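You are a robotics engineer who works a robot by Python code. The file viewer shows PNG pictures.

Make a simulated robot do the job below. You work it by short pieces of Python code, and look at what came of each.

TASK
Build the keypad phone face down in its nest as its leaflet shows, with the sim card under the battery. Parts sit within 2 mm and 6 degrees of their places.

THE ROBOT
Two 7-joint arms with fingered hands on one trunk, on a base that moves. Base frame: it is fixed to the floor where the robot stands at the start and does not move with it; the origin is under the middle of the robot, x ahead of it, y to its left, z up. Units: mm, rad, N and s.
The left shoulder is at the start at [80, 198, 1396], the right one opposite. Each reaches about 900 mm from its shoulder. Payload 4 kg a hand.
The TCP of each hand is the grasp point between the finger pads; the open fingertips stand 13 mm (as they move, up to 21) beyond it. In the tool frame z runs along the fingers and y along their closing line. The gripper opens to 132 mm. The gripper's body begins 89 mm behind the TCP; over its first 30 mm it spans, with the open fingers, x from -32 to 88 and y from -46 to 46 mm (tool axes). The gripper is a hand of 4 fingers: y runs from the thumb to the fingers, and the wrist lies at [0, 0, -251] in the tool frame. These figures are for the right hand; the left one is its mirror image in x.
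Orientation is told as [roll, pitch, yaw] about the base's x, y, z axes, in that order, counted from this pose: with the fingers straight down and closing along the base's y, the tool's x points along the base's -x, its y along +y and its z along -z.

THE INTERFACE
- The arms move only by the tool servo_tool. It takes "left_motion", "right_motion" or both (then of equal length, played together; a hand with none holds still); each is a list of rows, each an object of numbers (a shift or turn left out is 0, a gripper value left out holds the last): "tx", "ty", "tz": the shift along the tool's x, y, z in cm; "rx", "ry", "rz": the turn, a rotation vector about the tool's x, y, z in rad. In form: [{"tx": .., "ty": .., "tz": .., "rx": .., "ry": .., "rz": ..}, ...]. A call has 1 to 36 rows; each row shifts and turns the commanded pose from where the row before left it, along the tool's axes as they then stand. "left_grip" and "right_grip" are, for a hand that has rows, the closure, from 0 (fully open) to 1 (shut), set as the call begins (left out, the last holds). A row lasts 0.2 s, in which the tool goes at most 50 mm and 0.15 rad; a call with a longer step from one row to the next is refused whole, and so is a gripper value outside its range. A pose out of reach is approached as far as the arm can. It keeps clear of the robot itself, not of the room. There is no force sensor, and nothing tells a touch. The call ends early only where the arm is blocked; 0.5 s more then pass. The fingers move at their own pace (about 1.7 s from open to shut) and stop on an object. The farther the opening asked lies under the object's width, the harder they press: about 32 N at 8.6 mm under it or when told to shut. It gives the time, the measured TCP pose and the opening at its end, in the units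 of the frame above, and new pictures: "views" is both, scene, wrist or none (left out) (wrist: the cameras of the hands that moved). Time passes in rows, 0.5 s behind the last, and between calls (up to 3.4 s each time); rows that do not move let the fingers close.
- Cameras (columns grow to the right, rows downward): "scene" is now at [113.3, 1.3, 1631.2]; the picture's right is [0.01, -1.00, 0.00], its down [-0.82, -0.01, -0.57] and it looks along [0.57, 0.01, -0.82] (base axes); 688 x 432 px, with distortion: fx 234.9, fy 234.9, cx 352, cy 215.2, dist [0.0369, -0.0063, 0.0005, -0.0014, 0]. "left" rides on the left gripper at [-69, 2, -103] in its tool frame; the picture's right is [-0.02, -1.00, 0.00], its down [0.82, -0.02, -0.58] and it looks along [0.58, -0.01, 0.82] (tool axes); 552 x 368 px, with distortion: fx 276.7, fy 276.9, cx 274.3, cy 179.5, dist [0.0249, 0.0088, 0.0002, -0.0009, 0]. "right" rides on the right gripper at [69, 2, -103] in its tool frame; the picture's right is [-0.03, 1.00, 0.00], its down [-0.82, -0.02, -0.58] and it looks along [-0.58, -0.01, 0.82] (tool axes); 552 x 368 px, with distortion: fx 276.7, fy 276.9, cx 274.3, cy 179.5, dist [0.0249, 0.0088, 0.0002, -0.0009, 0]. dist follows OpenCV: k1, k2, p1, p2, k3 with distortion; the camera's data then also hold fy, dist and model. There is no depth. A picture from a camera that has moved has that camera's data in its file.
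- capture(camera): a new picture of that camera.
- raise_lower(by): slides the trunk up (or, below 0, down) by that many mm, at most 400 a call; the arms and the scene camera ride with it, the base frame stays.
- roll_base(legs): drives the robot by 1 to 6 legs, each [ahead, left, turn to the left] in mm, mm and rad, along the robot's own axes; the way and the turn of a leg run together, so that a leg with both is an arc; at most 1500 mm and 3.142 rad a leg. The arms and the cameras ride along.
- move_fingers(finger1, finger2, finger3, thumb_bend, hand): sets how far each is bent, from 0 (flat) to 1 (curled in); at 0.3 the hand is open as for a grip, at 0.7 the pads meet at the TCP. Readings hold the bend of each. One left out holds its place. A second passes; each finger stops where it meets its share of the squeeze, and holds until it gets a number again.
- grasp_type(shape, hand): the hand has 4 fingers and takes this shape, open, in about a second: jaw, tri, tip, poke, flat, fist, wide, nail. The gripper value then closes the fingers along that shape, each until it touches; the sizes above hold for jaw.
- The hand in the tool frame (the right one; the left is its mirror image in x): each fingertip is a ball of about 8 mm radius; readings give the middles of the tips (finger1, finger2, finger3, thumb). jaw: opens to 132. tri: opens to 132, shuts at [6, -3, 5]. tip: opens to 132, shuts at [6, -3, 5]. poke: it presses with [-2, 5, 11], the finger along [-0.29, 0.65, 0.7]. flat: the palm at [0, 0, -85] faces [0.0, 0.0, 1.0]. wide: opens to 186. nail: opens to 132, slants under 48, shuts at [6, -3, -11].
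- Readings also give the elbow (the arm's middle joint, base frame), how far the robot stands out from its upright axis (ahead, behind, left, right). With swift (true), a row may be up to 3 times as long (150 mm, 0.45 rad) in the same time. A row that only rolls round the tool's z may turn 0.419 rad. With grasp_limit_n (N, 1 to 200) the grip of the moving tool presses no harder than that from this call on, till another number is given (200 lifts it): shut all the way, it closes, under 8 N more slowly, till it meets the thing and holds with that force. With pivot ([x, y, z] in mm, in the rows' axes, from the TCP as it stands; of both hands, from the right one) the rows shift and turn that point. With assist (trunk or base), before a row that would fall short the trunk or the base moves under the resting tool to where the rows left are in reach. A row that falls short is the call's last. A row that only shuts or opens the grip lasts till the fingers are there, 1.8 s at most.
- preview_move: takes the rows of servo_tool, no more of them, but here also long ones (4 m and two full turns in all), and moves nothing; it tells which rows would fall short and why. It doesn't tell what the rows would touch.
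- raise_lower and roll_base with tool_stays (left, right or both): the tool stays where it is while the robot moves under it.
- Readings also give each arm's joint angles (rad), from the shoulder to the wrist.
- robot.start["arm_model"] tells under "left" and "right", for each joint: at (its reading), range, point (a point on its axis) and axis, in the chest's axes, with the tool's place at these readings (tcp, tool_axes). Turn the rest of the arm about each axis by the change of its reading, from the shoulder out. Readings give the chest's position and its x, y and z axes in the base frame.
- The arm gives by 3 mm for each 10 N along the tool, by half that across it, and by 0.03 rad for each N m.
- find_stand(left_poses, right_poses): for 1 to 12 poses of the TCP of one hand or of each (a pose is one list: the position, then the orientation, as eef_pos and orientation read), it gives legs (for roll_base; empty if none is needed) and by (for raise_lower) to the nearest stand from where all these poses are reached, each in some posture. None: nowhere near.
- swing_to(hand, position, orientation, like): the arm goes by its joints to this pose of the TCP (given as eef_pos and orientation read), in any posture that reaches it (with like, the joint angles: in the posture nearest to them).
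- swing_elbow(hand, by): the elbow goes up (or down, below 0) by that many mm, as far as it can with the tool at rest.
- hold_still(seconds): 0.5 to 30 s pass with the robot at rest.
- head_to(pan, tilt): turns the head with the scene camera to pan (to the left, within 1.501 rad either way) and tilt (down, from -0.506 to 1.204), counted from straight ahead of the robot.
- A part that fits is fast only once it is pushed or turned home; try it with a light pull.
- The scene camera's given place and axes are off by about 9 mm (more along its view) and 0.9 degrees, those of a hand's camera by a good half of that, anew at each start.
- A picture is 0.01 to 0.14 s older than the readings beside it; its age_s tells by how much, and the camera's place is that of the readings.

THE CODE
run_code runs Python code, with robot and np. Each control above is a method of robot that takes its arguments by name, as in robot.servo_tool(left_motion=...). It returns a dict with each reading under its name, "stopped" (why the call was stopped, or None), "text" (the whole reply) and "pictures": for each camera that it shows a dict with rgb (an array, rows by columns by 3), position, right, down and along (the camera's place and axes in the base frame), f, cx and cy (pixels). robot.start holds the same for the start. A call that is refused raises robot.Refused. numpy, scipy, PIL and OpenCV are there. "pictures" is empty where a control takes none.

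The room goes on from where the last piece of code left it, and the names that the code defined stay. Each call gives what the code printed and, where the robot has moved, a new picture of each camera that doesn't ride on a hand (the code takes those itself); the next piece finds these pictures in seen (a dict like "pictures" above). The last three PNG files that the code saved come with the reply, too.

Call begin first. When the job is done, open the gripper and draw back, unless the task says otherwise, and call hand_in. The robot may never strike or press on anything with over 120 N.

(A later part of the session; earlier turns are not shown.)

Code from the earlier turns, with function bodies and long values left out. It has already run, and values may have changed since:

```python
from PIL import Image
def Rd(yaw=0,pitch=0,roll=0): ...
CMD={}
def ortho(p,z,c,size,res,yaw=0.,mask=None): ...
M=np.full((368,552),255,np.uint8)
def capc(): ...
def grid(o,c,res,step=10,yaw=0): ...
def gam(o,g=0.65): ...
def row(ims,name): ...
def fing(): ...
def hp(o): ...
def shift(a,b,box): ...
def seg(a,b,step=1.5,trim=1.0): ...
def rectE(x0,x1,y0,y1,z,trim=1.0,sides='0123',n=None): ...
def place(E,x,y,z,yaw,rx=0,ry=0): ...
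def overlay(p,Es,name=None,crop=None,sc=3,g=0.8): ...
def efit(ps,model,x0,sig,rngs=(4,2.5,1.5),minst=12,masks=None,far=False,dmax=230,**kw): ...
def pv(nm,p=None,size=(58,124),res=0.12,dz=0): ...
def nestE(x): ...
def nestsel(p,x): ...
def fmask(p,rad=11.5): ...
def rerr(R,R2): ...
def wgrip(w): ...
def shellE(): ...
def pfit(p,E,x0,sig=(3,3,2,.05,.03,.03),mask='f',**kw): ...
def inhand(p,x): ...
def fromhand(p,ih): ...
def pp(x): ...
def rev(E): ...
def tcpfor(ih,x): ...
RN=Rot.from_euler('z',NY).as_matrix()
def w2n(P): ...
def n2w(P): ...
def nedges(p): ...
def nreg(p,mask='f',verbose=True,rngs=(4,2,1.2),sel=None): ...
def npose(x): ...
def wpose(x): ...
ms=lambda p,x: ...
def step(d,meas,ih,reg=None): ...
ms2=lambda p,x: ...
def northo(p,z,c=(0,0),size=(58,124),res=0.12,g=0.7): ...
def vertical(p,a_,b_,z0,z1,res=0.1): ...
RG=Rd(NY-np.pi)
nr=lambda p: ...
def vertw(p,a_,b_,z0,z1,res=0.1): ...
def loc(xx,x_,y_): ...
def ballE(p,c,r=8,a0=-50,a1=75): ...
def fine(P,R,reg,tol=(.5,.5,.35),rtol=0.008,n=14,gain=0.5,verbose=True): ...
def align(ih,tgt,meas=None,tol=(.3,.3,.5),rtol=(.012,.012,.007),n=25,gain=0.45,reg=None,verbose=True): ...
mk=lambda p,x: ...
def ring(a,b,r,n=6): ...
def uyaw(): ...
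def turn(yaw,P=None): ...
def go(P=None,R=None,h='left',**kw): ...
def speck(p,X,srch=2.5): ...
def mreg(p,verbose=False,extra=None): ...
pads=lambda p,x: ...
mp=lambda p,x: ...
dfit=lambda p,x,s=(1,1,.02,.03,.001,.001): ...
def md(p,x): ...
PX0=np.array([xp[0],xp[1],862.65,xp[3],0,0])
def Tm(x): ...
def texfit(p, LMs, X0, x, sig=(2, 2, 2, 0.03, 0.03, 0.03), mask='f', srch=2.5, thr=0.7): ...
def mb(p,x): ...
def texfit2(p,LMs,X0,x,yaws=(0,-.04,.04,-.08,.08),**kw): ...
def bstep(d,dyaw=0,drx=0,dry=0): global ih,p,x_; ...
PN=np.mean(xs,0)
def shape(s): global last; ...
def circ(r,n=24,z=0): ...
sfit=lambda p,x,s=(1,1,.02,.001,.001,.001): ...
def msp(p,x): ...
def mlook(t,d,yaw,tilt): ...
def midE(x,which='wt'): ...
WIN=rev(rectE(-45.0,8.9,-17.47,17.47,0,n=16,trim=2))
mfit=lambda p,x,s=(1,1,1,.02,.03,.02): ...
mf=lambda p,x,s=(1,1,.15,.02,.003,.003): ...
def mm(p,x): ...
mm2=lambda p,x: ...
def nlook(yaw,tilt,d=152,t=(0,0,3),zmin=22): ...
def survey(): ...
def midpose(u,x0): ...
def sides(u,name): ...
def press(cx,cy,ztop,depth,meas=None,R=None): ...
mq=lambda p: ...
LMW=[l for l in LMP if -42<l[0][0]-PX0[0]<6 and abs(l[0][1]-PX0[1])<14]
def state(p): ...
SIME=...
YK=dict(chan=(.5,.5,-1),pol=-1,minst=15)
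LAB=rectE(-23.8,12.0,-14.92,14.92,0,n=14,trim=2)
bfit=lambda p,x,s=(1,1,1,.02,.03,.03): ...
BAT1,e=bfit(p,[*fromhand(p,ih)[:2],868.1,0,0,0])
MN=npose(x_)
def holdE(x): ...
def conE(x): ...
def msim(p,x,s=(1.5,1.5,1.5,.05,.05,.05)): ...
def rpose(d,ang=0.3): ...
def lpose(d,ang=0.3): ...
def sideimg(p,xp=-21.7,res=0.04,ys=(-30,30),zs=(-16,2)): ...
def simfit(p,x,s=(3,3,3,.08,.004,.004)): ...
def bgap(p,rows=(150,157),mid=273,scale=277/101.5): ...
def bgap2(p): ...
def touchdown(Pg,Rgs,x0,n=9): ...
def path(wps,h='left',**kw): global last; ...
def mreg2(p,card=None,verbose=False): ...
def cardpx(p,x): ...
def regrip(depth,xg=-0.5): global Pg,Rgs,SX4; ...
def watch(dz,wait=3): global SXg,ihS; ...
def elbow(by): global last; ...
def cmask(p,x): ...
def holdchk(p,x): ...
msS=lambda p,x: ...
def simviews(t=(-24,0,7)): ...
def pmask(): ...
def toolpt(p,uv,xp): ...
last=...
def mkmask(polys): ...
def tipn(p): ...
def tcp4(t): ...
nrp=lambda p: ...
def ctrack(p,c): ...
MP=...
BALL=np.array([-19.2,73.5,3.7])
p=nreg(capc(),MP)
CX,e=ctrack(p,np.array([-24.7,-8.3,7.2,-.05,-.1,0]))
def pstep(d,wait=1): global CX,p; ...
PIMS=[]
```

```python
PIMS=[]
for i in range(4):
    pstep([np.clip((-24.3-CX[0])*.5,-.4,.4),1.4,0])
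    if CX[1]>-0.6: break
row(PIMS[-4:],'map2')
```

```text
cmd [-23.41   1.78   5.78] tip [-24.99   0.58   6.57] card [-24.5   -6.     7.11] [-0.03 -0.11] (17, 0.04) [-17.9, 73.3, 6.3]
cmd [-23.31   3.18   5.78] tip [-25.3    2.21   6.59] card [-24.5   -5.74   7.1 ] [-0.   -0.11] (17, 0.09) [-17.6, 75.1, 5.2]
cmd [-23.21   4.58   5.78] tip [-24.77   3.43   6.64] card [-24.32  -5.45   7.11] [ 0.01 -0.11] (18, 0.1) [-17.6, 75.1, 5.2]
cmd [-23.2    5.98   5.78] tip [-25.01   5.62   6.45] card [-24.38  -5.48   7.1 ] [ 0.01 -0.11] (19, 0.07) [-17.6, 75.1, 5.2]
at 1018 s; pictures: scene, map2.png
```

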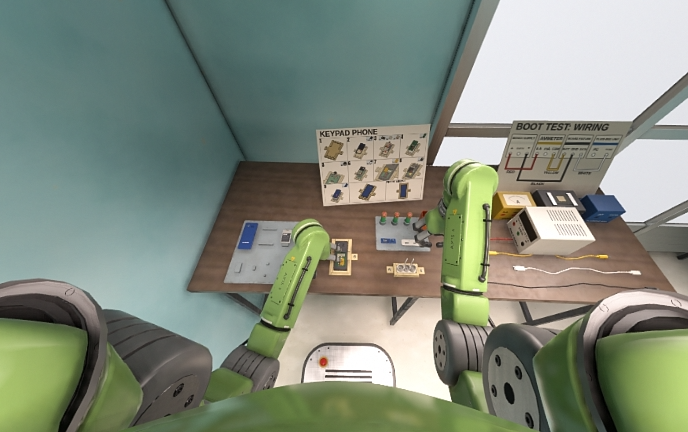

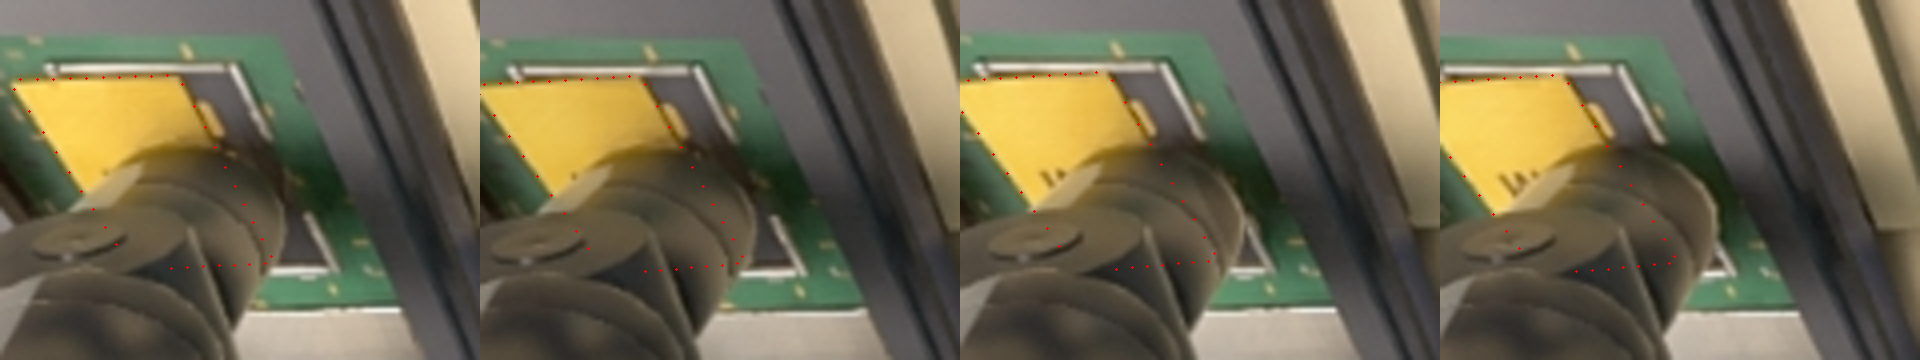

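```python
PIMS=[]
def tipto(t,n=5,tol=.45):
    for i in range(n):
        e=np.array(t)-tipn(p)
        if (abs(e)<tol).all(): break
        pstep(e*np.where(abs(e)>1.5,.9,.55))
pstep([0,0,2]);pstep([0,0,2.0])
go(CMD['left'][0]+RN@[-2,-12.5,0],step=4,wait=1,quiet=True);pstep([0,0,0])
tipto([-27,-8.2,9.6])
for i in range(7):
    pstep([0,0,-.6])
    if w2n(CMD['left'][0]+CMD['left'][1]@BALL)[2]-8<6.9: break
row(PIMS[-4:],'map2')
```

```text
cmd [-23.2    5.98   7.78] tip [-25.97   6.43   6.98] card [-24.59  -5.24   7.1 ] [ 0.01 -0.11] (18, 0.07) [-17.3, 73.1, 5.1]
cmd [-23.2    5.98   9.78] tip [-26.05   5.53   9.55] card [-24.41  -5.4    7.11] [ 0.01 -0.11] (20, 0.05) [-17.4, 73.3, 4.9]
cmd [-25.2   -6.52   9.78] tip [-25.45  -6.85  10.76] card [-24.3   -5.22   7.16] [ 0.03 -0.11] (27, 0.12) [-17.4, 73.3, 4.9]
cmd [-26.59  -7.26   9.15] tip [-27.52  -7.28   9.85] card [-24.3   -5.17   7.15] [ 0.03 -0.08] (26, 0.11) [-17.4, 73.3, 4.9]
cmd [-26.3   -7.77   9.01] tip [-26.75  -7.73   9.54] card [-24.29  -5.23   7.16] [ 0.03 -0.11] (27, 0.12) [-17.4, 73.3, 4.9]
cmd [-26.44  -8.03   9.04] tip [-26.86  -8.01  10.04] card [-24.3   -5.22   7.16] [ 0.03 -0.1 ] (27, 0.14) [-17.4, 73.3, 4.9]
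cmd [-26.44  -8.03   8.44] tip [-27.09  -8.37   8.94] card [-24.34  -5.2    7.15] [ 0.03 -0.1 ] (26, 0.08) [-17.4, 73.3, 4.9]
cmd [-26.44  -8.03   7.84] tip [-27.27  -8.63   8.25] card [-24.36  -5.17   7.15] [ 0.03 -0.09] (26, 0.1) [-17.4, 73.3, 4.9]
cmd [-26.44  -8.03   7.24] tip [-27.37  -7.91   7.04] card [-24.41  -5.22   7.15] [ 0.03 -0.09] (25, 0.07) [-17.4, 73.3, 4.9]
cmd [-26.44  -8.03   6.64] tip [-27.41  -7.84   7.06] card [-24.35  -6.67   7.13] [ 0.02 -0.03] (25, 0.08) [-17.4, 73.3, 4.9]
at 1025 s; pictures: scene, map2.png
```

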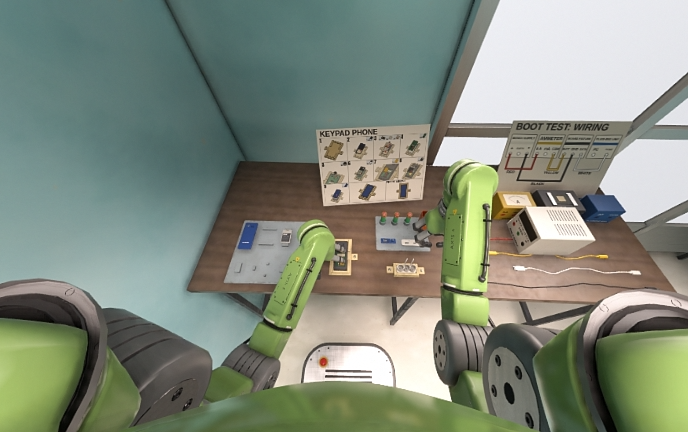

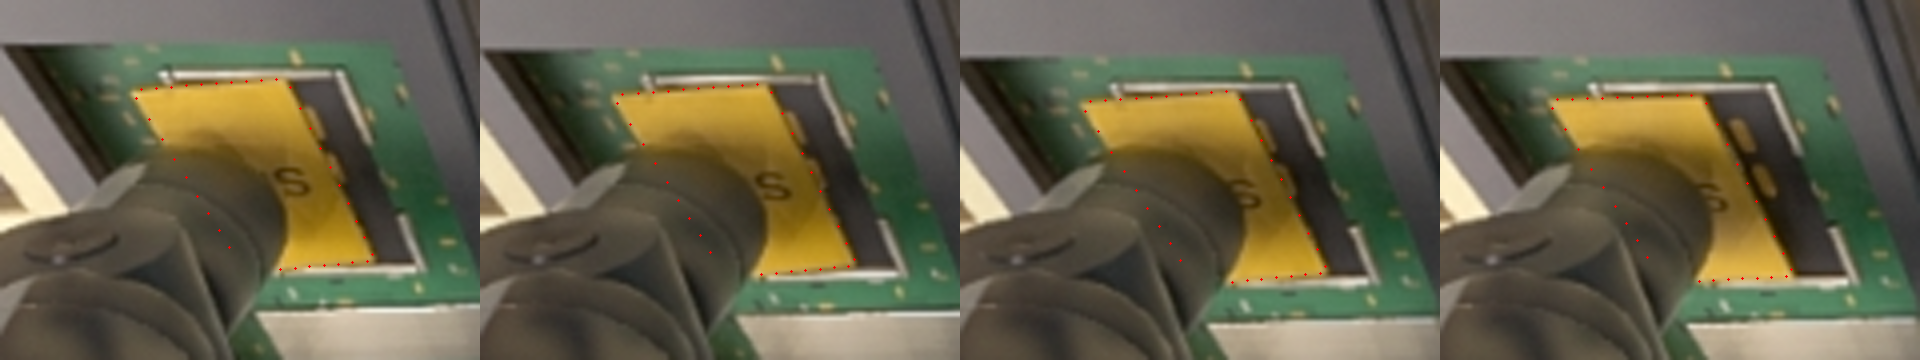

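```python
PIMS=[]
def ctrack(p,c,hy=((7.55,0,0),(7.1,-.11,0),(7.1,0,.04),(6.55,0,0))):
    best=None
    for d in ([0,0],[0,1.5],[-1.2,0]):
        for z_,rx,ry in hy[:HYN]:
            x0=wpose(np.r_[c[0]+d[0],c[1]+d[1],z_,c[3],rx,ry]);x_,e=pfit(p,SIME,x0,sig=(2,2,.05,.08,.02,.005),mask=MP,rngs=(3,2,1.2),**YK)
            if best is None or e[0]-60*e[1]>best[1][0]-60*best[1][1]: best=(x_,e)
    return npose(best[0]),best[1]
HYN=2
pstep([0,-0.3,-0.2]);pstep([-1,0,0]);pstep([-.8,0,0])
row(PIMS[-4:],'map2')
```

```text
cmd [-26.44  -8.33   6.44] tip [-27.53  -8.23   7.02] card [-24.68  -6.18   7.56] [0.02 0.  ] (27, 0.11) [-17.6, 73.3, 6.2]
cmd [-27.44  -8.33   6.44] tip [-28.52  -7.98   6.62] card [-25.64  -5.84   7.56] [ 0.01 -0.  ] (26, 0.1) [-17.8, 74.4, 5.5]
cmd [-28.24  -8.33   6.44] tip [-29.71  -8.25   6.5 ] card [-27.04  -5.96   7.55] [ 0.01 -0.01] (24, 0.1) [-17.8, 74.4, 5.5]
at 1028 s; pictures: scene, map2.png
```

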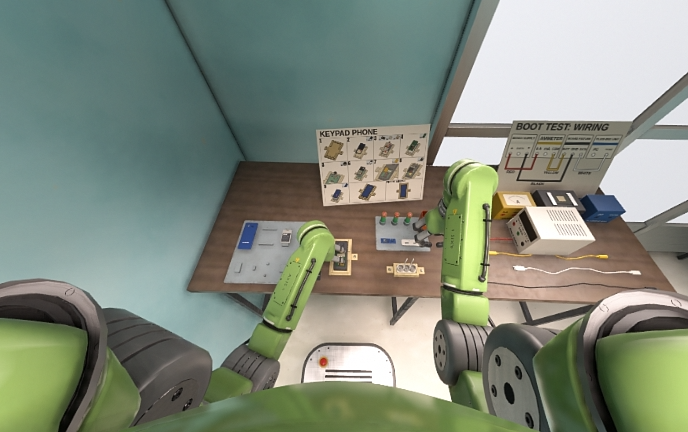

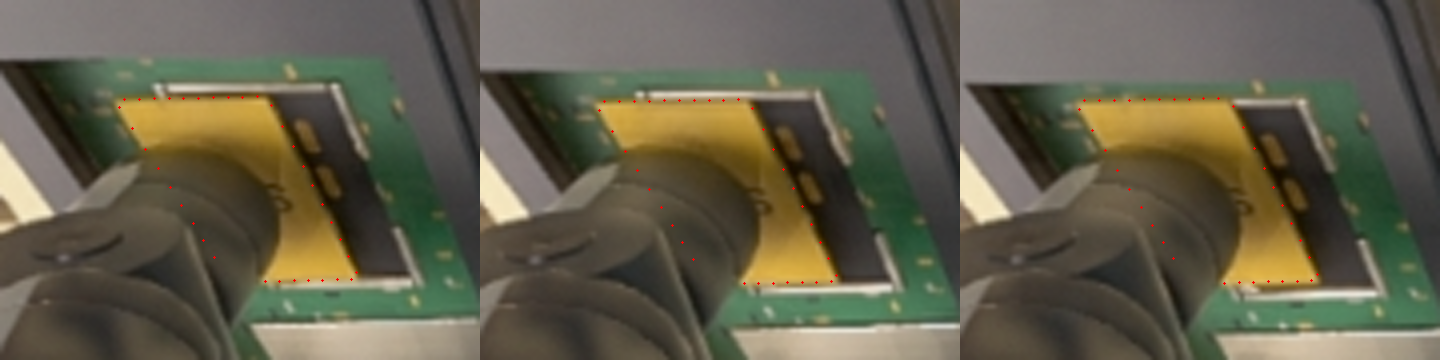

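```python
PIMS=[];HYN=3
for i in range(7):
    dy=np.clip((0.1-CX[1])*.85,-1,1.5)
    pstep([np.clip((-26.6-CX[0])*.4,-.3,.3),dy,0])
    if CX[1]>-0.4: break
row(PIMS[-4:],'map2')
```

```text
cmd [-28.07  -6.83   6.44] tip [-28.88  -6.52   7.01] card [-25.94  -3.77   7.56] [ 0.01 -0.01] (28, 0.1) [-17.8, 74.4, 5.5]
cmd [-28.33  -5.33   6.44] tip [-29.08  -6.01   6.59] card [-26.19  -3.52   7.56] [ 0.02 -0.01] (27, 0.08) [-17.8, 74.4, 5.5]
cmd [-28.49  -3.83   6.44] tip [-29.48  -3.69   6.7 ] card [-26.54  -2.24   7.56] [0.01 0.  ] (26, 0.12) [-17.9, 75.6, 4.4]
cmd [-28.52  -2.33   6.44] tip [-28.53  -1.62   6.44] card [-25.68   0.91   7.1 ] [-0.04 -0.09] (24, 0.07) [-18.1, 73.9, 5.7]
at 1032 s; pictures: scene, map2.png
```

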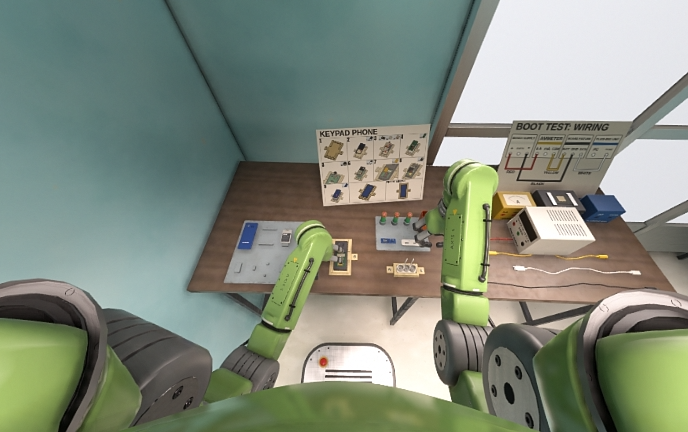

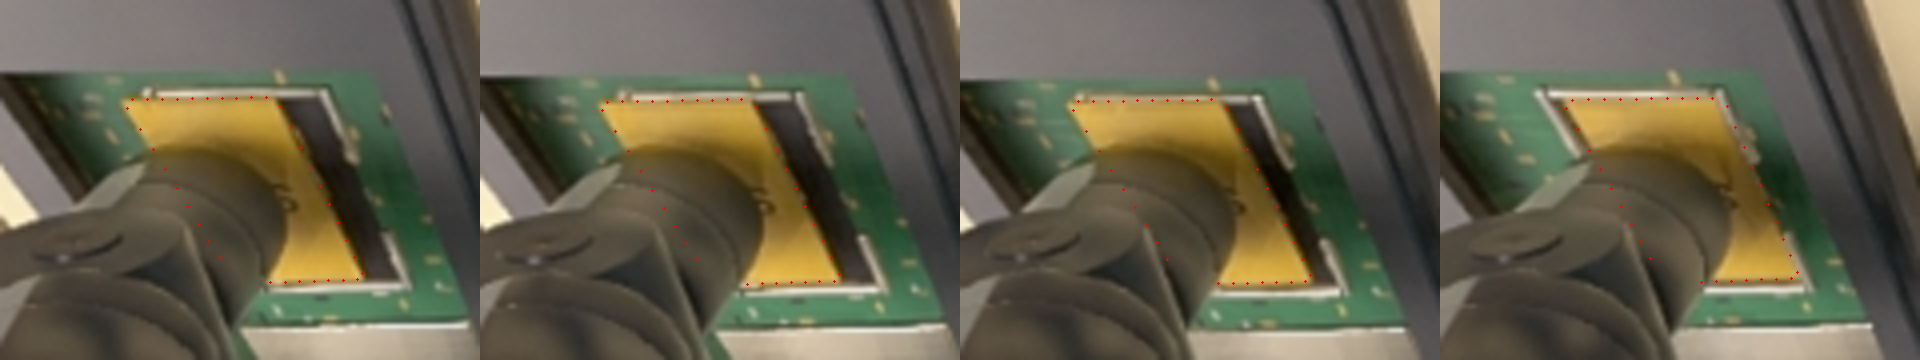

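```python
for z_,ry in ((6.5,0),(7.1,0.04),(7.55,0)):
    x_,e=pfit(p,SIME,wpose([-24.8,0.3,z_,0,0,ry]),sig=(2,2,.05,.08,.02,.005),mask=MP,rngs=(3,2,1.2),**YK);print(pp(npose(x_)),e)
go(CMD['left'][0]+[0,0,2.5],step=2.5,wait=1,quiet=True);go(CMD['left'][0]+[0,0,10],step=5,wait=1,quiet=True)
p=nrp(capc());overlay(p,[],'sim_lift',crop=(50,55,170,165),sc=7,g=.8)
go(CMD['left'][0]+[0,0,35],step=15,quiet=True);go(n2w([-10,0,70]),RG,quiet=True);shape('wide')
V=[nlook(-np.pi,0.2,135,(-24,0,7)),nlook(-np.pi,-0.25,135,(-24,0,7)),nlook(-np.pi/2,0.0,135,(-24,0,7)),nlook(-3*np.pi/2,0.0,135,(-24,0,7))]
xs_,e=efit(V,lambda x:place(SIME,*x),wpose([-24.4,0.2,6.8,0,0,0]),(2,2,1,.05,.1,.1),rngs=(4,3,2,1.2),masks=M,**YK);print(pp(npose(xs_)),e)
row([northo(q_,6.7,(-24,0),(30,38),0.07) for q_ in V],'map2')
```

```text
xyz=[-25.25   0.61   6.5 ] yaw,rx,ry(mrad)=[ 2.04 -0.09 -4.14] (27, 0.07)
xyz=[-26.02   0.97   7.1 ] yaw,rx,ry(mrad)=[-19.82  -4.38  38.28] (21, 0.18)
xyz=[-26.01   1.23   7.54] yaw,rx,ry(mrad)=[-0.95  1.67  1.23] (27, 0.12)
nreg 178 [-0.29 -0.25  0.4   0.45  1.59  0.23] 0.13 sd [0.11 0.13 0.09]
nreg 178 [-0.07 -0.16  0.25  0.22 -1.18  1.41] 0.1 sd [0.06 0.11 0.1 ]
nreg 108 [ 0.95 -1.   -0.4  -1.31 -0.37  0.76] 0.06 sd [0.14 0.08 0.1 ]
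nreg 108 [-0.54 -0.84 -0.16 -0.48 -0.42  0.67] 0.06 sd [0.14 0.08 0.1 ]
xyz=[-25.22   0.19   6.24] yaw,rx,ry(mrad)=[-8.81 -0.79 -5.53] (144, 0.07)
at 1049 s; pictures: scene, sim_lift.png, map2.png
```

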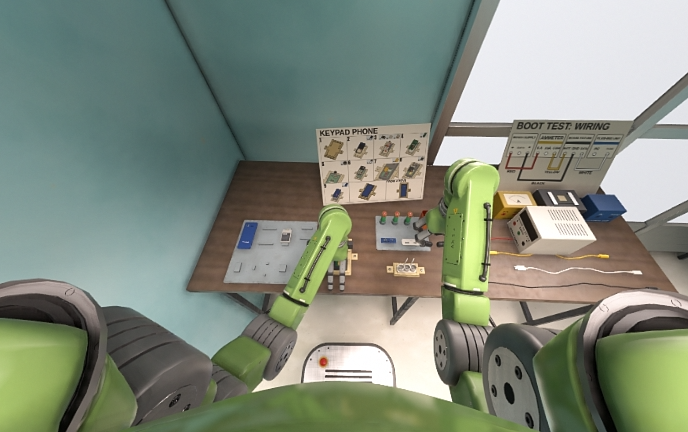

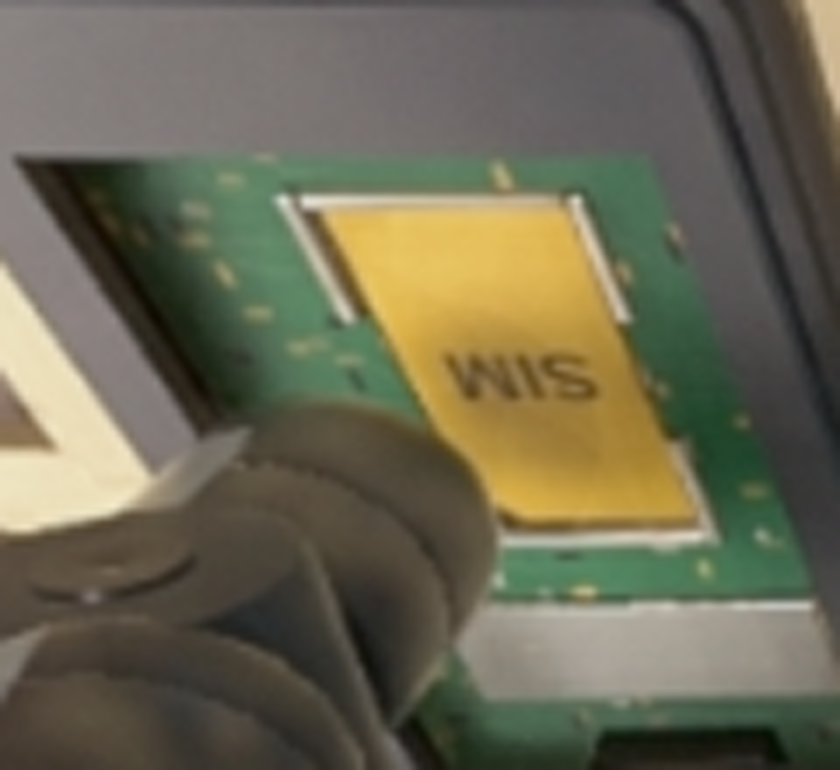

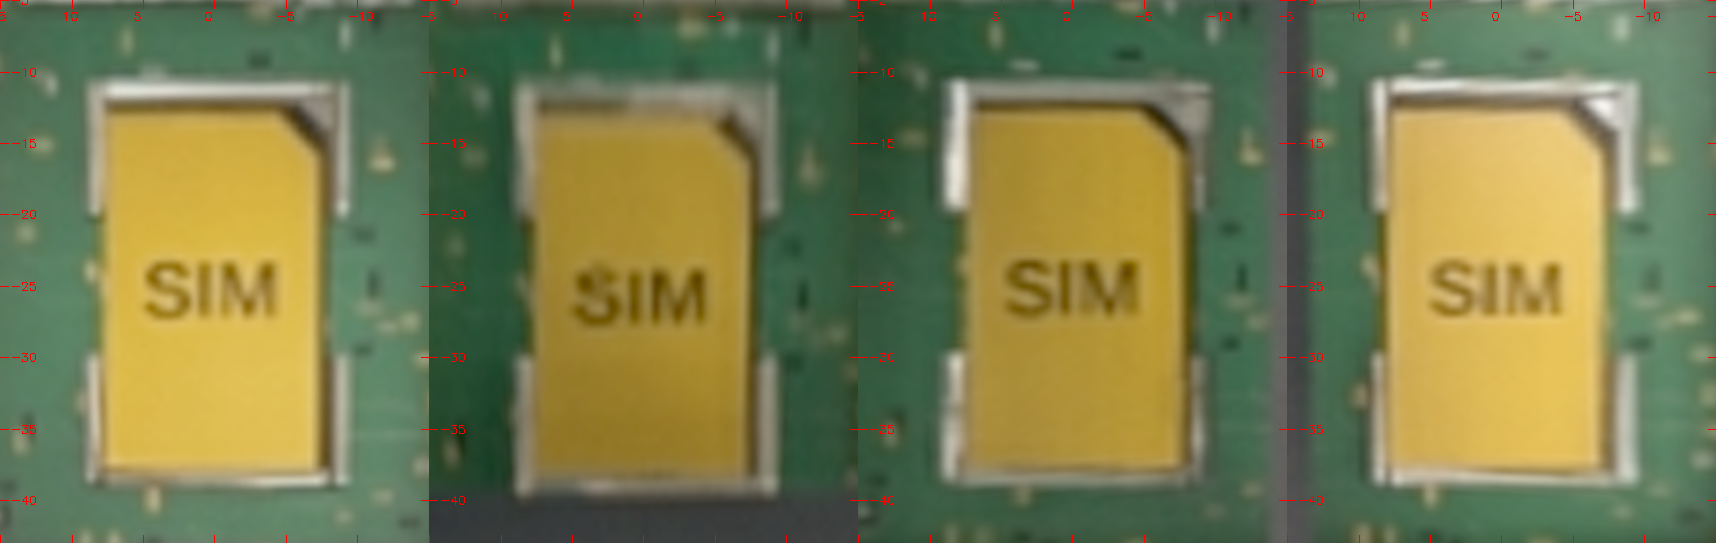

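```python
U=survey()
y_,e=midpose(U,wpose(MN+[-.7,-.6,0,0,0,0]));print('frame',pp(npose(y_)),e,'was',MN)
MN2=npose(y_)
for q_ in (U[0],U[3],V[0]):
    z_,e2=texfit(q_,LMW,PX0,wpose(PN+[-.7,.3,0,0,0,0]),sig=(1,1,2,.01,.01,.01),mask=M);print('pcb',pp(npose(z_)),e2,'was',PN)
sides(U,'sides')
Image.fromarray(northo(U[3],13.5,(0,0),(70,135),0.12)).save('top.png')
```

```text
nreg 188 [ 0.64 -0.14  0.48  0.5   1.43  0.92] 0.07 sd [0.14 0.16 0.05]
nreg 178 [ 0.23 -0.22 -0.35 -0.18 -0.7   1.29] 0.09 sd [0.07 0.12 0.1 ]
nreg 96 [-0.48  0.99  0.13  0.41  0.3   1.21] 0.1 sd [0.1  0.16 0.21]
nreg 178 [ 0.36  0.93 -0.94  0.58  1.16 -0.34] 0.1 sd [0.12 0.14 0.1 ]
nreg 94 [ 0.17  0.88 -0.97  0.5  -0.87 -0.84] 0.04 sd [0.1  0.16 0.22]
frame xyz=[-0.31 -0.19 13.4 ] yaw,rx,ry(mrad)=[ 0.2  -1.76  0.44] (296, 0.15) was [-0.03  0.62 13.54  0.   -0.   -0.  ]
pcb xyz=[-0.76 -0.2   6.55] yaw,rx,ry(mrad)=[-2.89 -3.07  0.23] (3, 0.18) was [ 0.32 -0.43  5.51 -0.   -0.   -0.  ]
pcb xyz=[-0.62 -0.11  5.14] yaw,rx,ry(mrad)=[-0.99 -3.85 -1.49] (5, 0.13) was [ 0.32 -0.43  5.51 -0.   -0.   -0.  ]
pcb xyz=[-0.7  -0.1   5.37] yaw,rx,ry(mrad)=[-0.57 -5.08 -1.29] (5, 0.12) was [ 0.32 -0.43  5.51 -0.   -0.   -0.  ]
at 1064 s; pictures: scene, sides.png, top.png
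```

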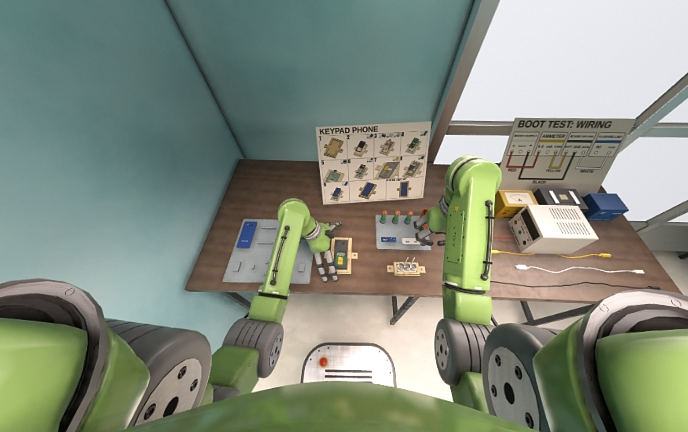

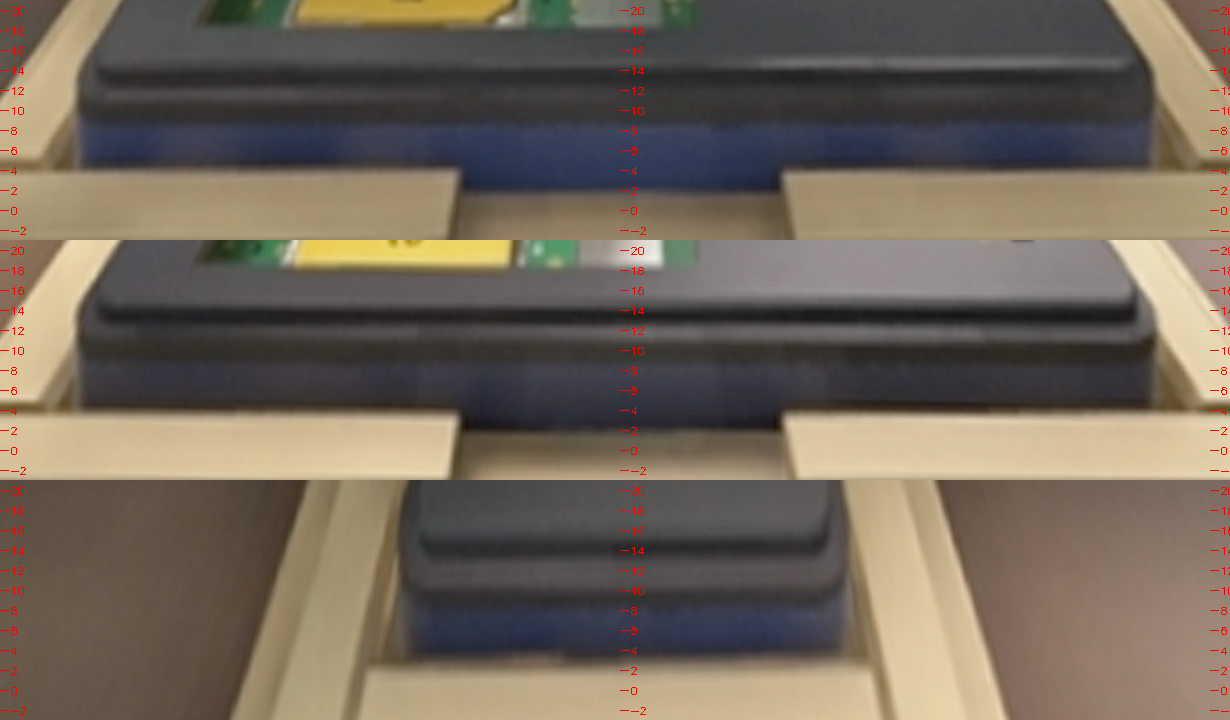

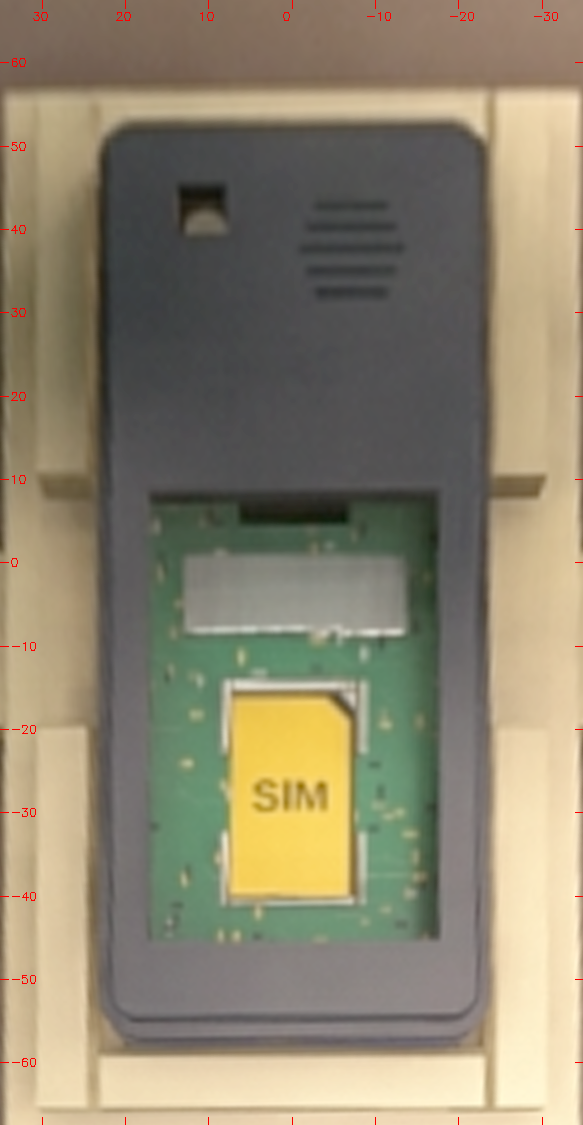

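```python
MN=MN2.copy();MN[2]=13.47;MN[4:]=0
print(BAT1,np.array(LAB).shape,np.array(LAB)[:,:2].min(0),np.array(LAB)[:,:2].max(0),last['left_joint angles'])
turn(-np.pi,[-40,60,960])
go([0,185,950],RG,quiet=True)
b1=mlook(BAT1[:3],150,-np.pi,0.45);b2=mlook(BAT1[:3],150,-np.pi,0.0)
xb,e=efit([b1,b2],lambda x:place(LAB,*x),BAT1[:6],(2,2,1,.05,.03,.03),masks=M,pol=1,rngs=(3,2,1.2),minst=10);print(pp(xb),e)
overlay(b1,[place(LAB,*xb)],'full',sc=2)
Image.fromarray(grid(gam(ortho(b1,xb[2],xb[:2],(48,66),0.08),.8),xb[:2],0.08,step=5)).save('top.png')
```

```text
[  9.44 185.06 868.2    0.    -0.    -0.  ] (56, 6) [-23.8  -14.92] [12.   14.92] [-0.126, -0.279, 0.74, 1.323, 1.133, -2.129, -2.225]
mreg 17 17 [-0.57  0.78  0.28  0.21  0.34  0.04] 0.1
mreg 14 14 [-0.03  0.06 -0.08  0.58  0.22 -0.63] 0.07
xyz=[  9.48 185.06 868.02] yaw,rx,ry(mrad)=[ 1.97  0.19 -1.94] (112, 0.05)
at 1073 s; pictures: scene, full.png, top.png
```

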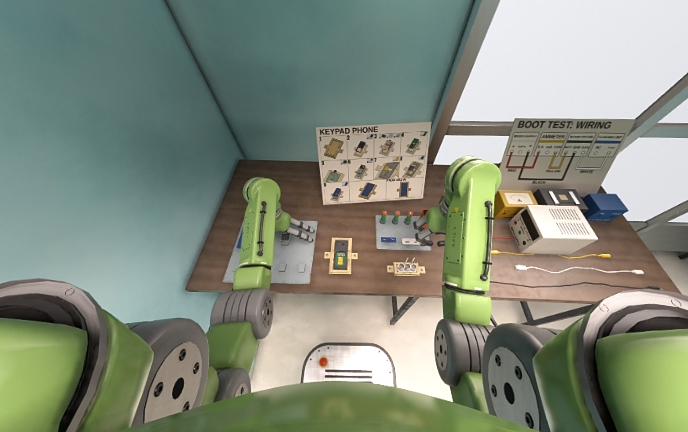

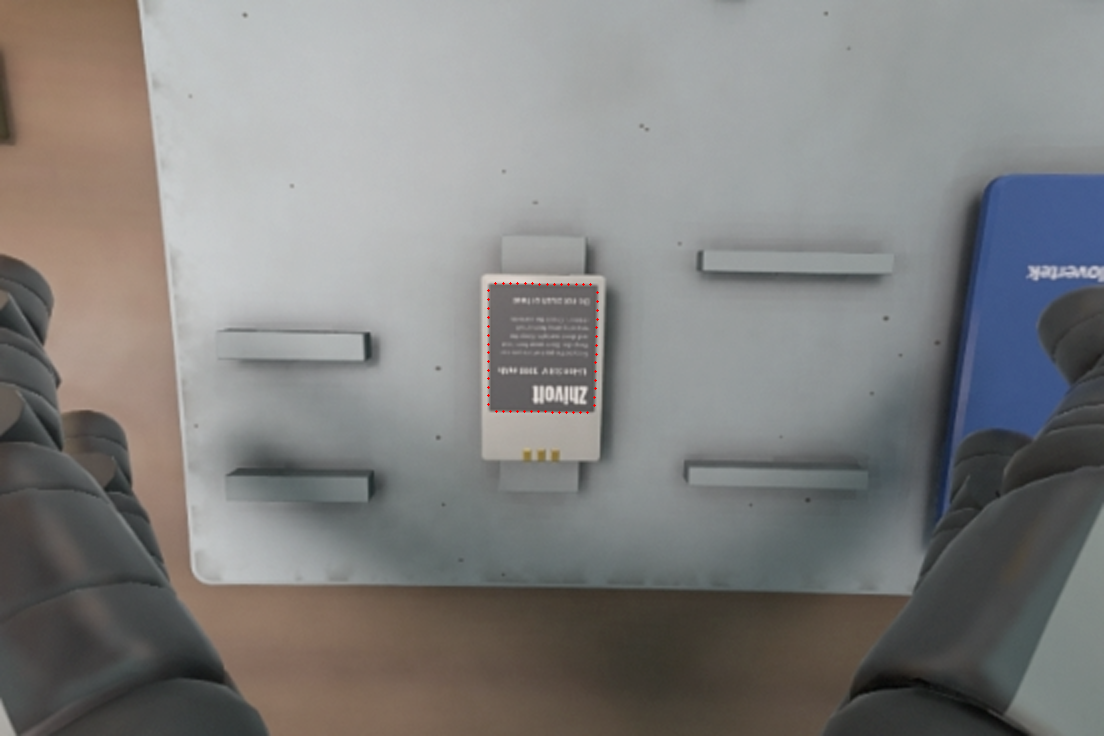

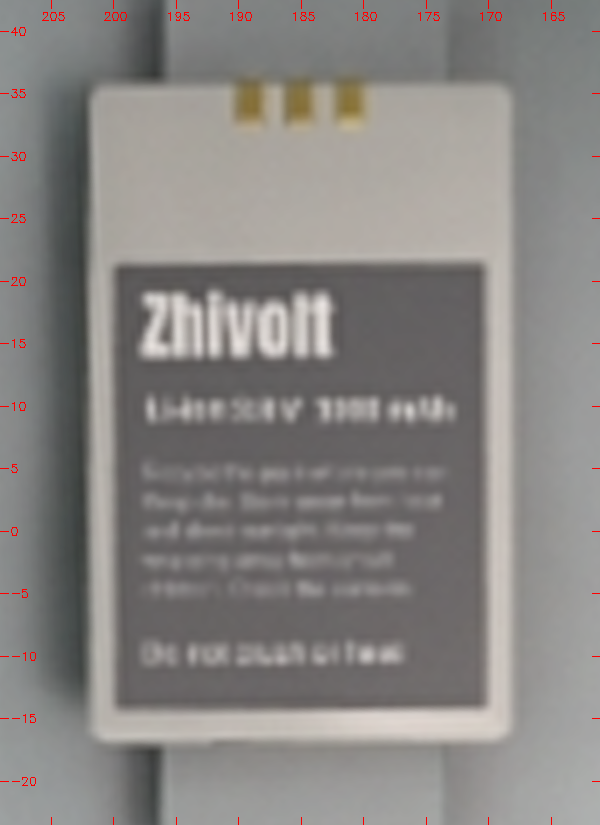

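```python
xb[2]=868.1;xb[4:]=0
go(np.r_[CMD['left'][0][:2],925],quiet=True);shape('nail');go(grip=wgrip(34),lim=6,wait=8,quiet=True)
Rgb=Rd(xb[3]-np.pi);Pg=xb[:3]+[0,0,-1.8]-Rgb@np.array([-0.9,-0.35,-3.65])
go(Pg+[0,0,12],Rgb,step=15,wait=2,quiet=True)
p=fine(Pg+[0,0,6],Rgb,mreg,tol=(.7,.6,.8),rtol=.006,n=8)
go(CMD['left'][0]-[0,0,4.5],step=2,wait=1,quiet=True)
p=fine(Pg,Rgb,mreg,tol=(.8,.5,.3),rtol=.008,n=12)
x_,e=bfit(p,xb);print(pp(x_),e,inhand(p,x_)[0])
go(grip=1.0,lim=6,wait=10,quiet=True);fing()
p=mreg(capc());x_,e=bfit(p,xb);IHB=inhand(p,x_);print(pp(x_),e,IHB[0])
for dz in (2.5,2.5,0):
    go(CMD['left'][0]+[0,0,dz],step=2,wait=2 if dz else 8,quiet=True)
    p=mreg(capc());x_,e=bfit(p,fromhand(p,IHB));IHB=inhand(p,x_);print(pp(x_),e,IHB[0],last['left_width'])
overlay(p,[place(LAB,*x_)],'full',sc=2)
```

```text
fine 0 [ 0.61  0.03 -7.28] [-3.6   1.92  4.98]
  fine 1 [-0.11 -0.13 -0.73] [-5.24  2.27  4.96]
  fine 0 [-0.01 -0.16 -1.64] [-4.84  2.88  5.06]
  fine 1 [ 0.   -0.22  0.97] [ 1.68  1.19 -2.47]
  fine 2 [ 0.01 -0.08  0.73] [-0.36  1.32  0.42]
  fine 3 [-0.04 -0.24 -0.57] [0.43 0.82 0.78]
  fine 4 [ 0.75  0.34 -0.5 ] [ 0.34  2.72 -0.28]
  fine 5 [ 0.63  0.21 -0.5 ] [ 0.29  2.39 -0.35]
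  fine 6 [-0.47  0.15  0.18] [0.03 1.74 0.3 ]
xyz=[  9.39 185.02 868.15] yaw,rx,ry(mrad)=[1.97 1.97 0.1 ] (56, 0.06) [-1.45 -0.45 -5.68]
nail 27.9 [0.67, 0.67, 0.67, 0.5] [[-18.0, 20.9, -10.4], [18.0, 20.3, -10.7], [18.1, -22.5, -9.9], [-18.2, -23.2, -11.2]]
xyz=[  9.36 185.02 868.13] yaw,rx,ry(mrad)=[-4.43 -3.1   1.74] (45, 0.05) [-1.28 -0.65 -5.17]
xyz=[  9.31 185.87 869.84] yaw,rx,ry(mrad)=[-3.59 -8.64  3.61] (45, 0.03) [-1.25 -0.7  -5.09] 27.6
xyz=[  9.17 184.89 873.9 ] yaw,rx,ry(mrad)=[-5.1  -8.93  2.9 ] (45, 0.04) [-1.27 -0.7  -5.11] 27.6
xyz=[  9.25 184.92 873.83] yaw,rx,ry(mrad)=[-5.   -9.38  2.44] (45, 0.04) [-1.25 -0.7  -5.08] 27.6
at 1091 s; pictures: scene, full.png
```

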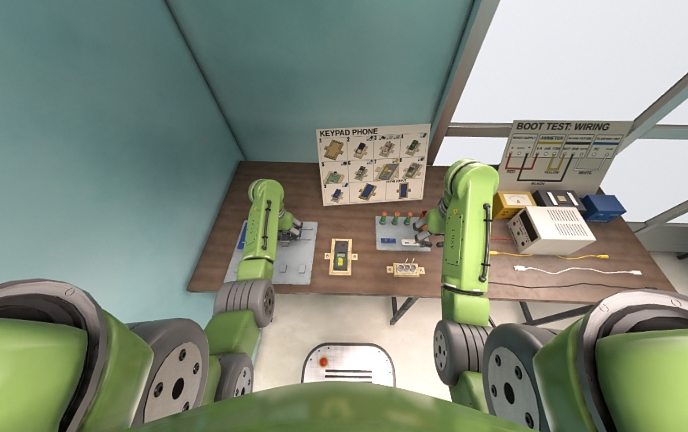

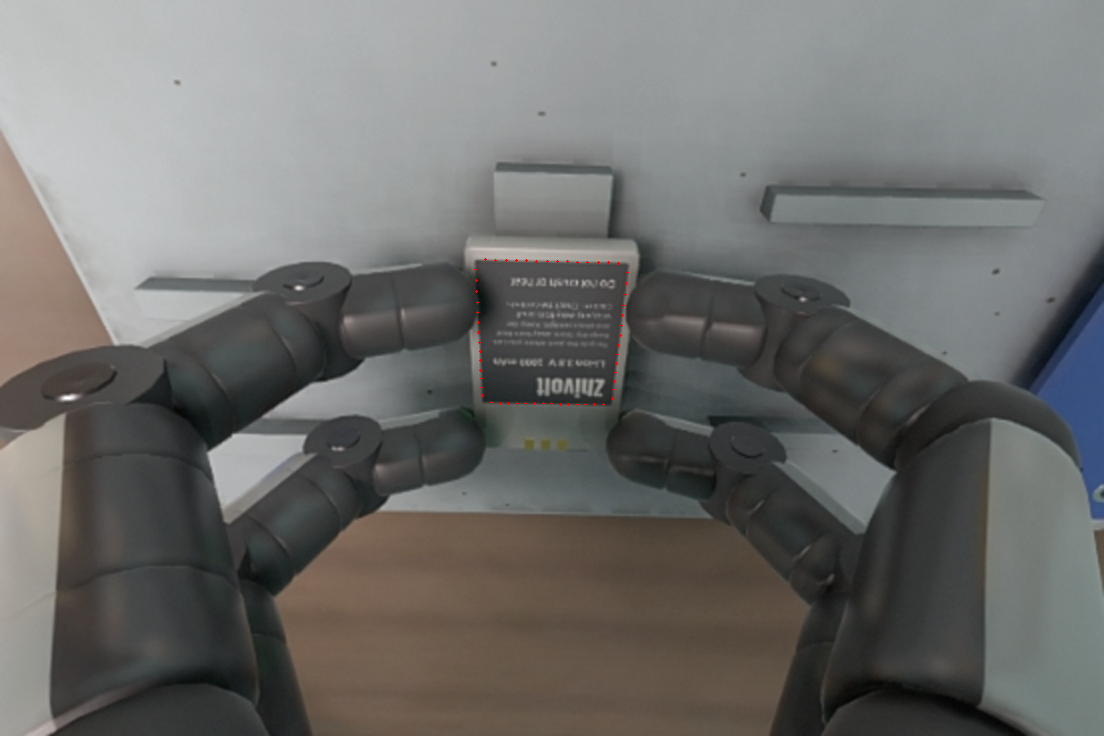

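```python
BT_=np.array([MN[0]-18.05,MN[1],22.0,MN[3],0,0])
Pt,Rt=tcpfor(IHB,wpose(BT_))
go(CMD['left'][0]+[0,0,30],step=10,quiet=True)
go(np.r_[Pt[:2],CMD['left'][0][2]],Rt,step=25,wait=2,quiet=True);print(last['left_joint angles'])
p=nreg(capc());overlay(p,[place(WIN,*wpose(MN))],'sim_lift',crop=(200,40,360,200),sc=5)
go(Pt+[0,0,4],Rt,step=8,wait=1,quiet=True)
mB=lambda p,x:bfit(p,x,(1,1,.5,.02,.01,.01))[0]
p,x_,ok=align(IHB,BT_,mB,tol=(.3,.3,.6),rtol=(.008,.008,.005),n=20,gain=.4)
y_,e=mf(p,wpose(MN));print(ok,p['sd'],'frame',pp(npose(y_)),e,inhand(p,x_)[0])
overlay(p,[place(LAB,*x_),place(WIN,*wpose(MN)),p['nE']],'full',sc=2)
```

```text
[-0.452, -0.403, 1.152, 0.976, 0.721, -2.133, -0.391]
nreg 102 [ 0.86 -0.23  1.51 -0.1   0.14  0.18] 0.06 sd [0.13 0.16 0.11]
  al 0 xyz=[-19.06  -1.    26.82] yaw,rx,ry(mrad)=[-2.8   2.6   1.75] cmdz 20.9 tcpz 21.8
  al 1 xyz=[-19.44   0.07  21.14] yaw,rx,ry(mrad)=[-2.64  1.17  0.83] cmdz 16.6 tcpz 16.1
  al 2 xyz=[-19.59  -0.62  21.5 ] yaw,rx,ry(mrad)=[-3.23 13.29 -2.79] cmdz 16.9 tcpz 16.4
  al 3 xyz=[-18.68  -1.06  21.8 ] yaw,rx,ry(mrad)=[-4.13 14.6  -3.16] cmdz 17.1 tcpz 16.6
  al 4 xyz=[-18.79  -0.32  22.06] yaw,rx,ry(mrad)=[-4.33  3.85 -2.41] cmdz 17.1 tcpz 16.9
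  al 5 xyz=[-18.84  -0.52  21.88] yaw,rx,ry(mrad)=[-4.39  4.11 -2.64] cmdz 17.1 tcpz 16.7
  al 6 xyz=[-18.85  -0.52  21.85] yaw,rx,ry(mrad)=[-4.58  3.79 -2.64] cmdz 17.1 tcpz 16.7
  al 7 xyz=[-17.82  -0.13  22.64] yaw,rx,ry(mrad)=[-3.57 -1.86  1.75] cmdz 17.1 tcpz 17.6
  al 8 xyz=[-17.9   -0.14  22.55] yaw,rx,ry(mrad)=[-3.34 -1.77  1.8 ] cmdz 16.9 tcpz 17.5
  al 9 xyz=[-18.03  -0.53  21.77] yaw,rx,ry(mrad)=[ 5.23 -1.65  3.45] cmdz 16.6 tcpz 16.7
  al 10 xyz=[-17.96  -0.51  21.89] yaw,rx,ry(mrad)=[ 5.16 -2.    2.87] cmdz 16.6 tcpz 16.9
  al 11 xyz=[-19.17   0.12  21.14] yaw,rx,ry(mrad)=[ 5.11 -1.63  3.32] cmdz 16.6 tcpz 16.1
  al 12 xyz=[-19.2    0.81  21.73] yaw,rx,ry(mrad)=[-3.74 -1.81  3.11] cmdz 17.0 tcpz 16.7
  al 13 xyz=[-18.06  -0.12  22.62] yaw,rx,ry(mrad)=[-3.74 -1.71  3.65] cmdz 17.0 tcpz 17.6
  al 14 xyz=[-18.33  -0.36  21.74] yaw,rx,ry(mrad)=[-2.9  -1.    3.73] cmdz 16.7 tcpz 16.7
  al 15 xyz=[-18.18  -0.47  21.81] yaw,rx,ry(mrad)=[-3.41 -1.05  3.36] cmdz 16.7 tcpz 16.8
True [0.08 0.12 0.09] frame xyz=[-0.43 -0.28 13.45] yaw,rx,ry(mrad)=[3.78 0.99 9.24] (75, 0.11) [-1.16 -0.35 -5.03]
at 1105 s; pictures: scene, sim_lift.png, full.png
```

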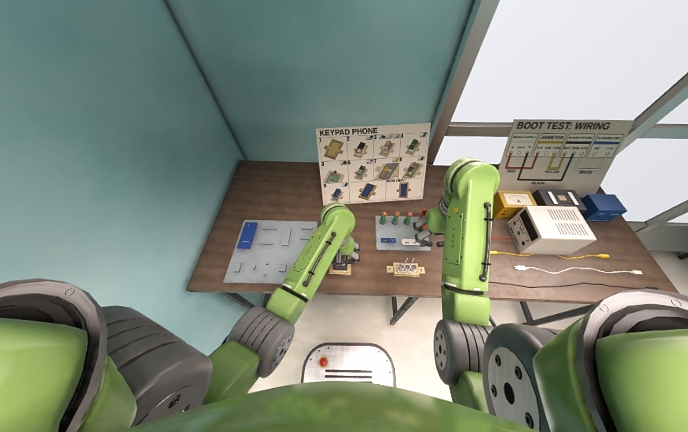

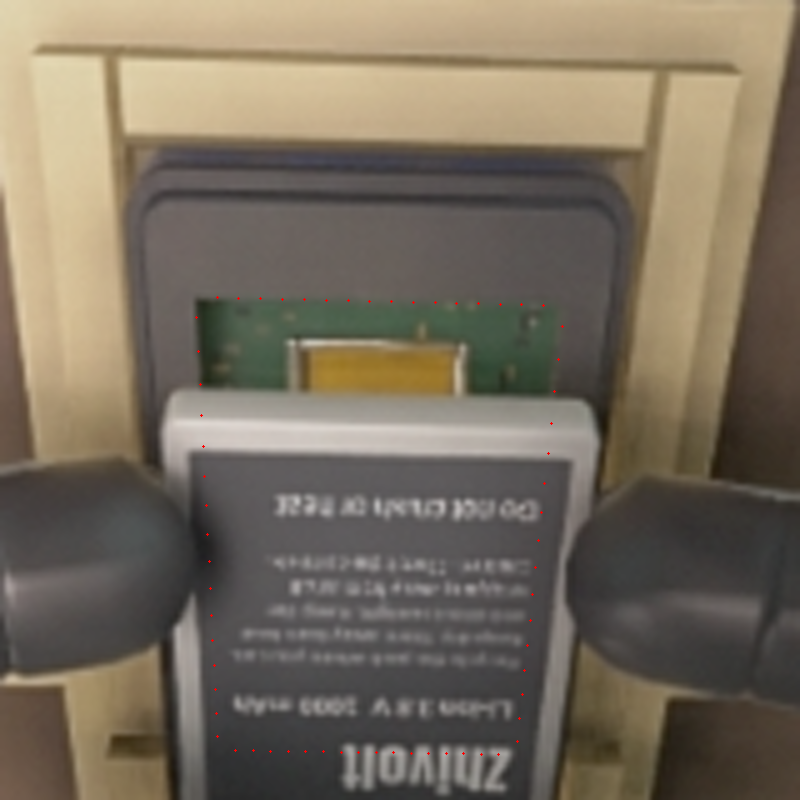

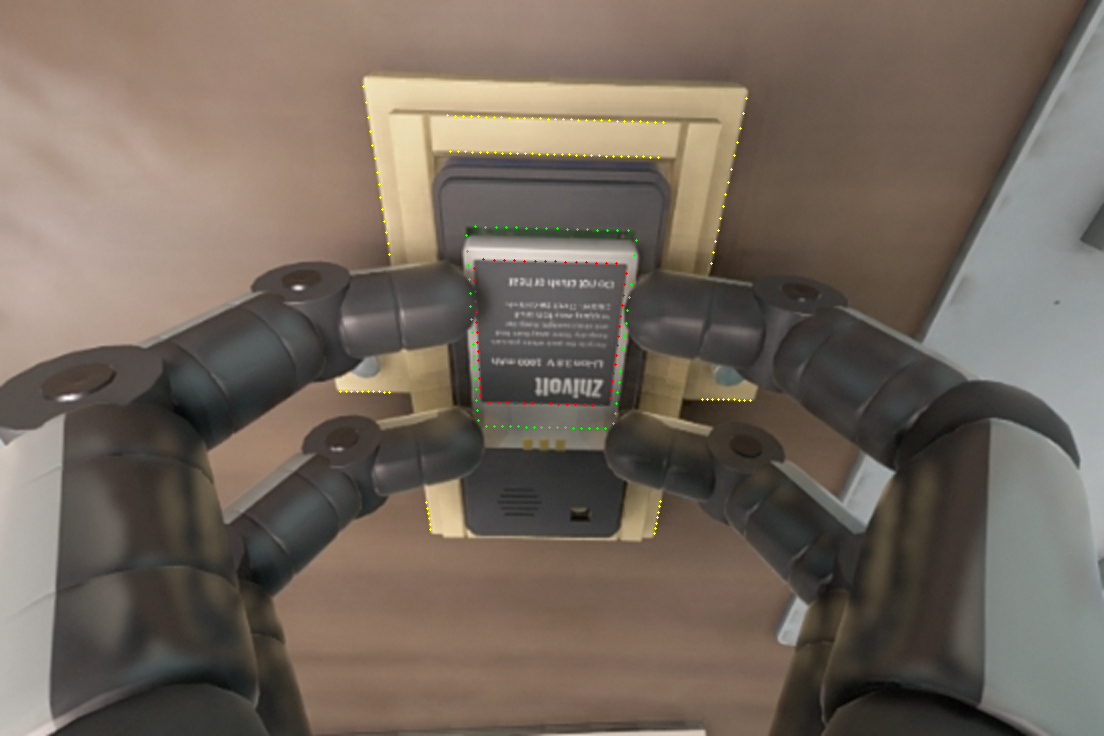

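```python
IHB=inhand(p,x_)
mB=lambda p,x:bfit(p,x,(1,1,1,.02,.03,.03))[0]
for i in range(12):
    n_=npose(x_);e=BT_[:2]-n_[:2]
    dz=-min(1.0,max(0.3,n_[2]-15.3))
    p,x_=step([*(np.clip(e*.35,-.3,.3)),dz],mB,IHB)
    n_=npose(x_);sl=inhand(p,x_)[0]-IHB[0]
    if n_[2]<15.55 or abs(sl[2])>0.6 or abs(n_[4:]).max()>.03 or CMD['left'][0][2]<p['T'][0][2]-1.9: break
overlay(p,[place(LAB,*x_),place(WIN,*wpose(MN))],'sim_lift',crop=(200,85,350,245),sc=6)
```

```text
part xyz=[-18.27   0.12  21.17] yaw,rx,ry(mrad)=[-2.34  2.27  2.89] slip [ 0.02 -0.   -0.03] cmdz 874.8 tcpz 875.3 27.5
  part xyz=[-18.41  -0.17  20.36] yaw,rx,ry(mrad)=[-2.42  2.19  3.04] slip [ 0.02 -0.   -0.03] cmdz 873.8 tcpz 874.5 27.5
  part xyz=[-18.82   0.33  18.49] yaw,rx,ry(mrad)=[-2.99  2.7   6.68] slip [-0.01 -0.03 -0.01] cmdz 872.8 tcpz 872.6 27.5
  part xyz=[-18.79  -0.09  17.71] yaw,rx,ry(mrad)=[-3.14  1.78  5.19] slip [-0.01 -0.02 -0.01] cmdz 871.8 tcpz 871.8 27.5
  part xyz=[-17.92   0.53  16.06] yaw,rx,ry(mrad)=[-2.99  1.22  7.07] slip [-0.01 -0.03 -0.01] cmdz 870.8 tcpz 870.1 27.5
  part xyz=[-17.98   0.53  16.21] yaw,rx,ry(mrad)=[-3.14  1.73  6.15] slip [-0.   -0.02 -0.02] cmdz 870.1 tcpz 870.3 27.5
  part xyz=[-17.18   0.19  15.43] yaw,rx,ry(mrad)=[-3.32  2.12  5.82] slip [-0.01 -0.02 -0.01] cmdz 869.2 tcpz 869.5 27.5
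at 1109 s; pictures: scene, sim_lift.png
```

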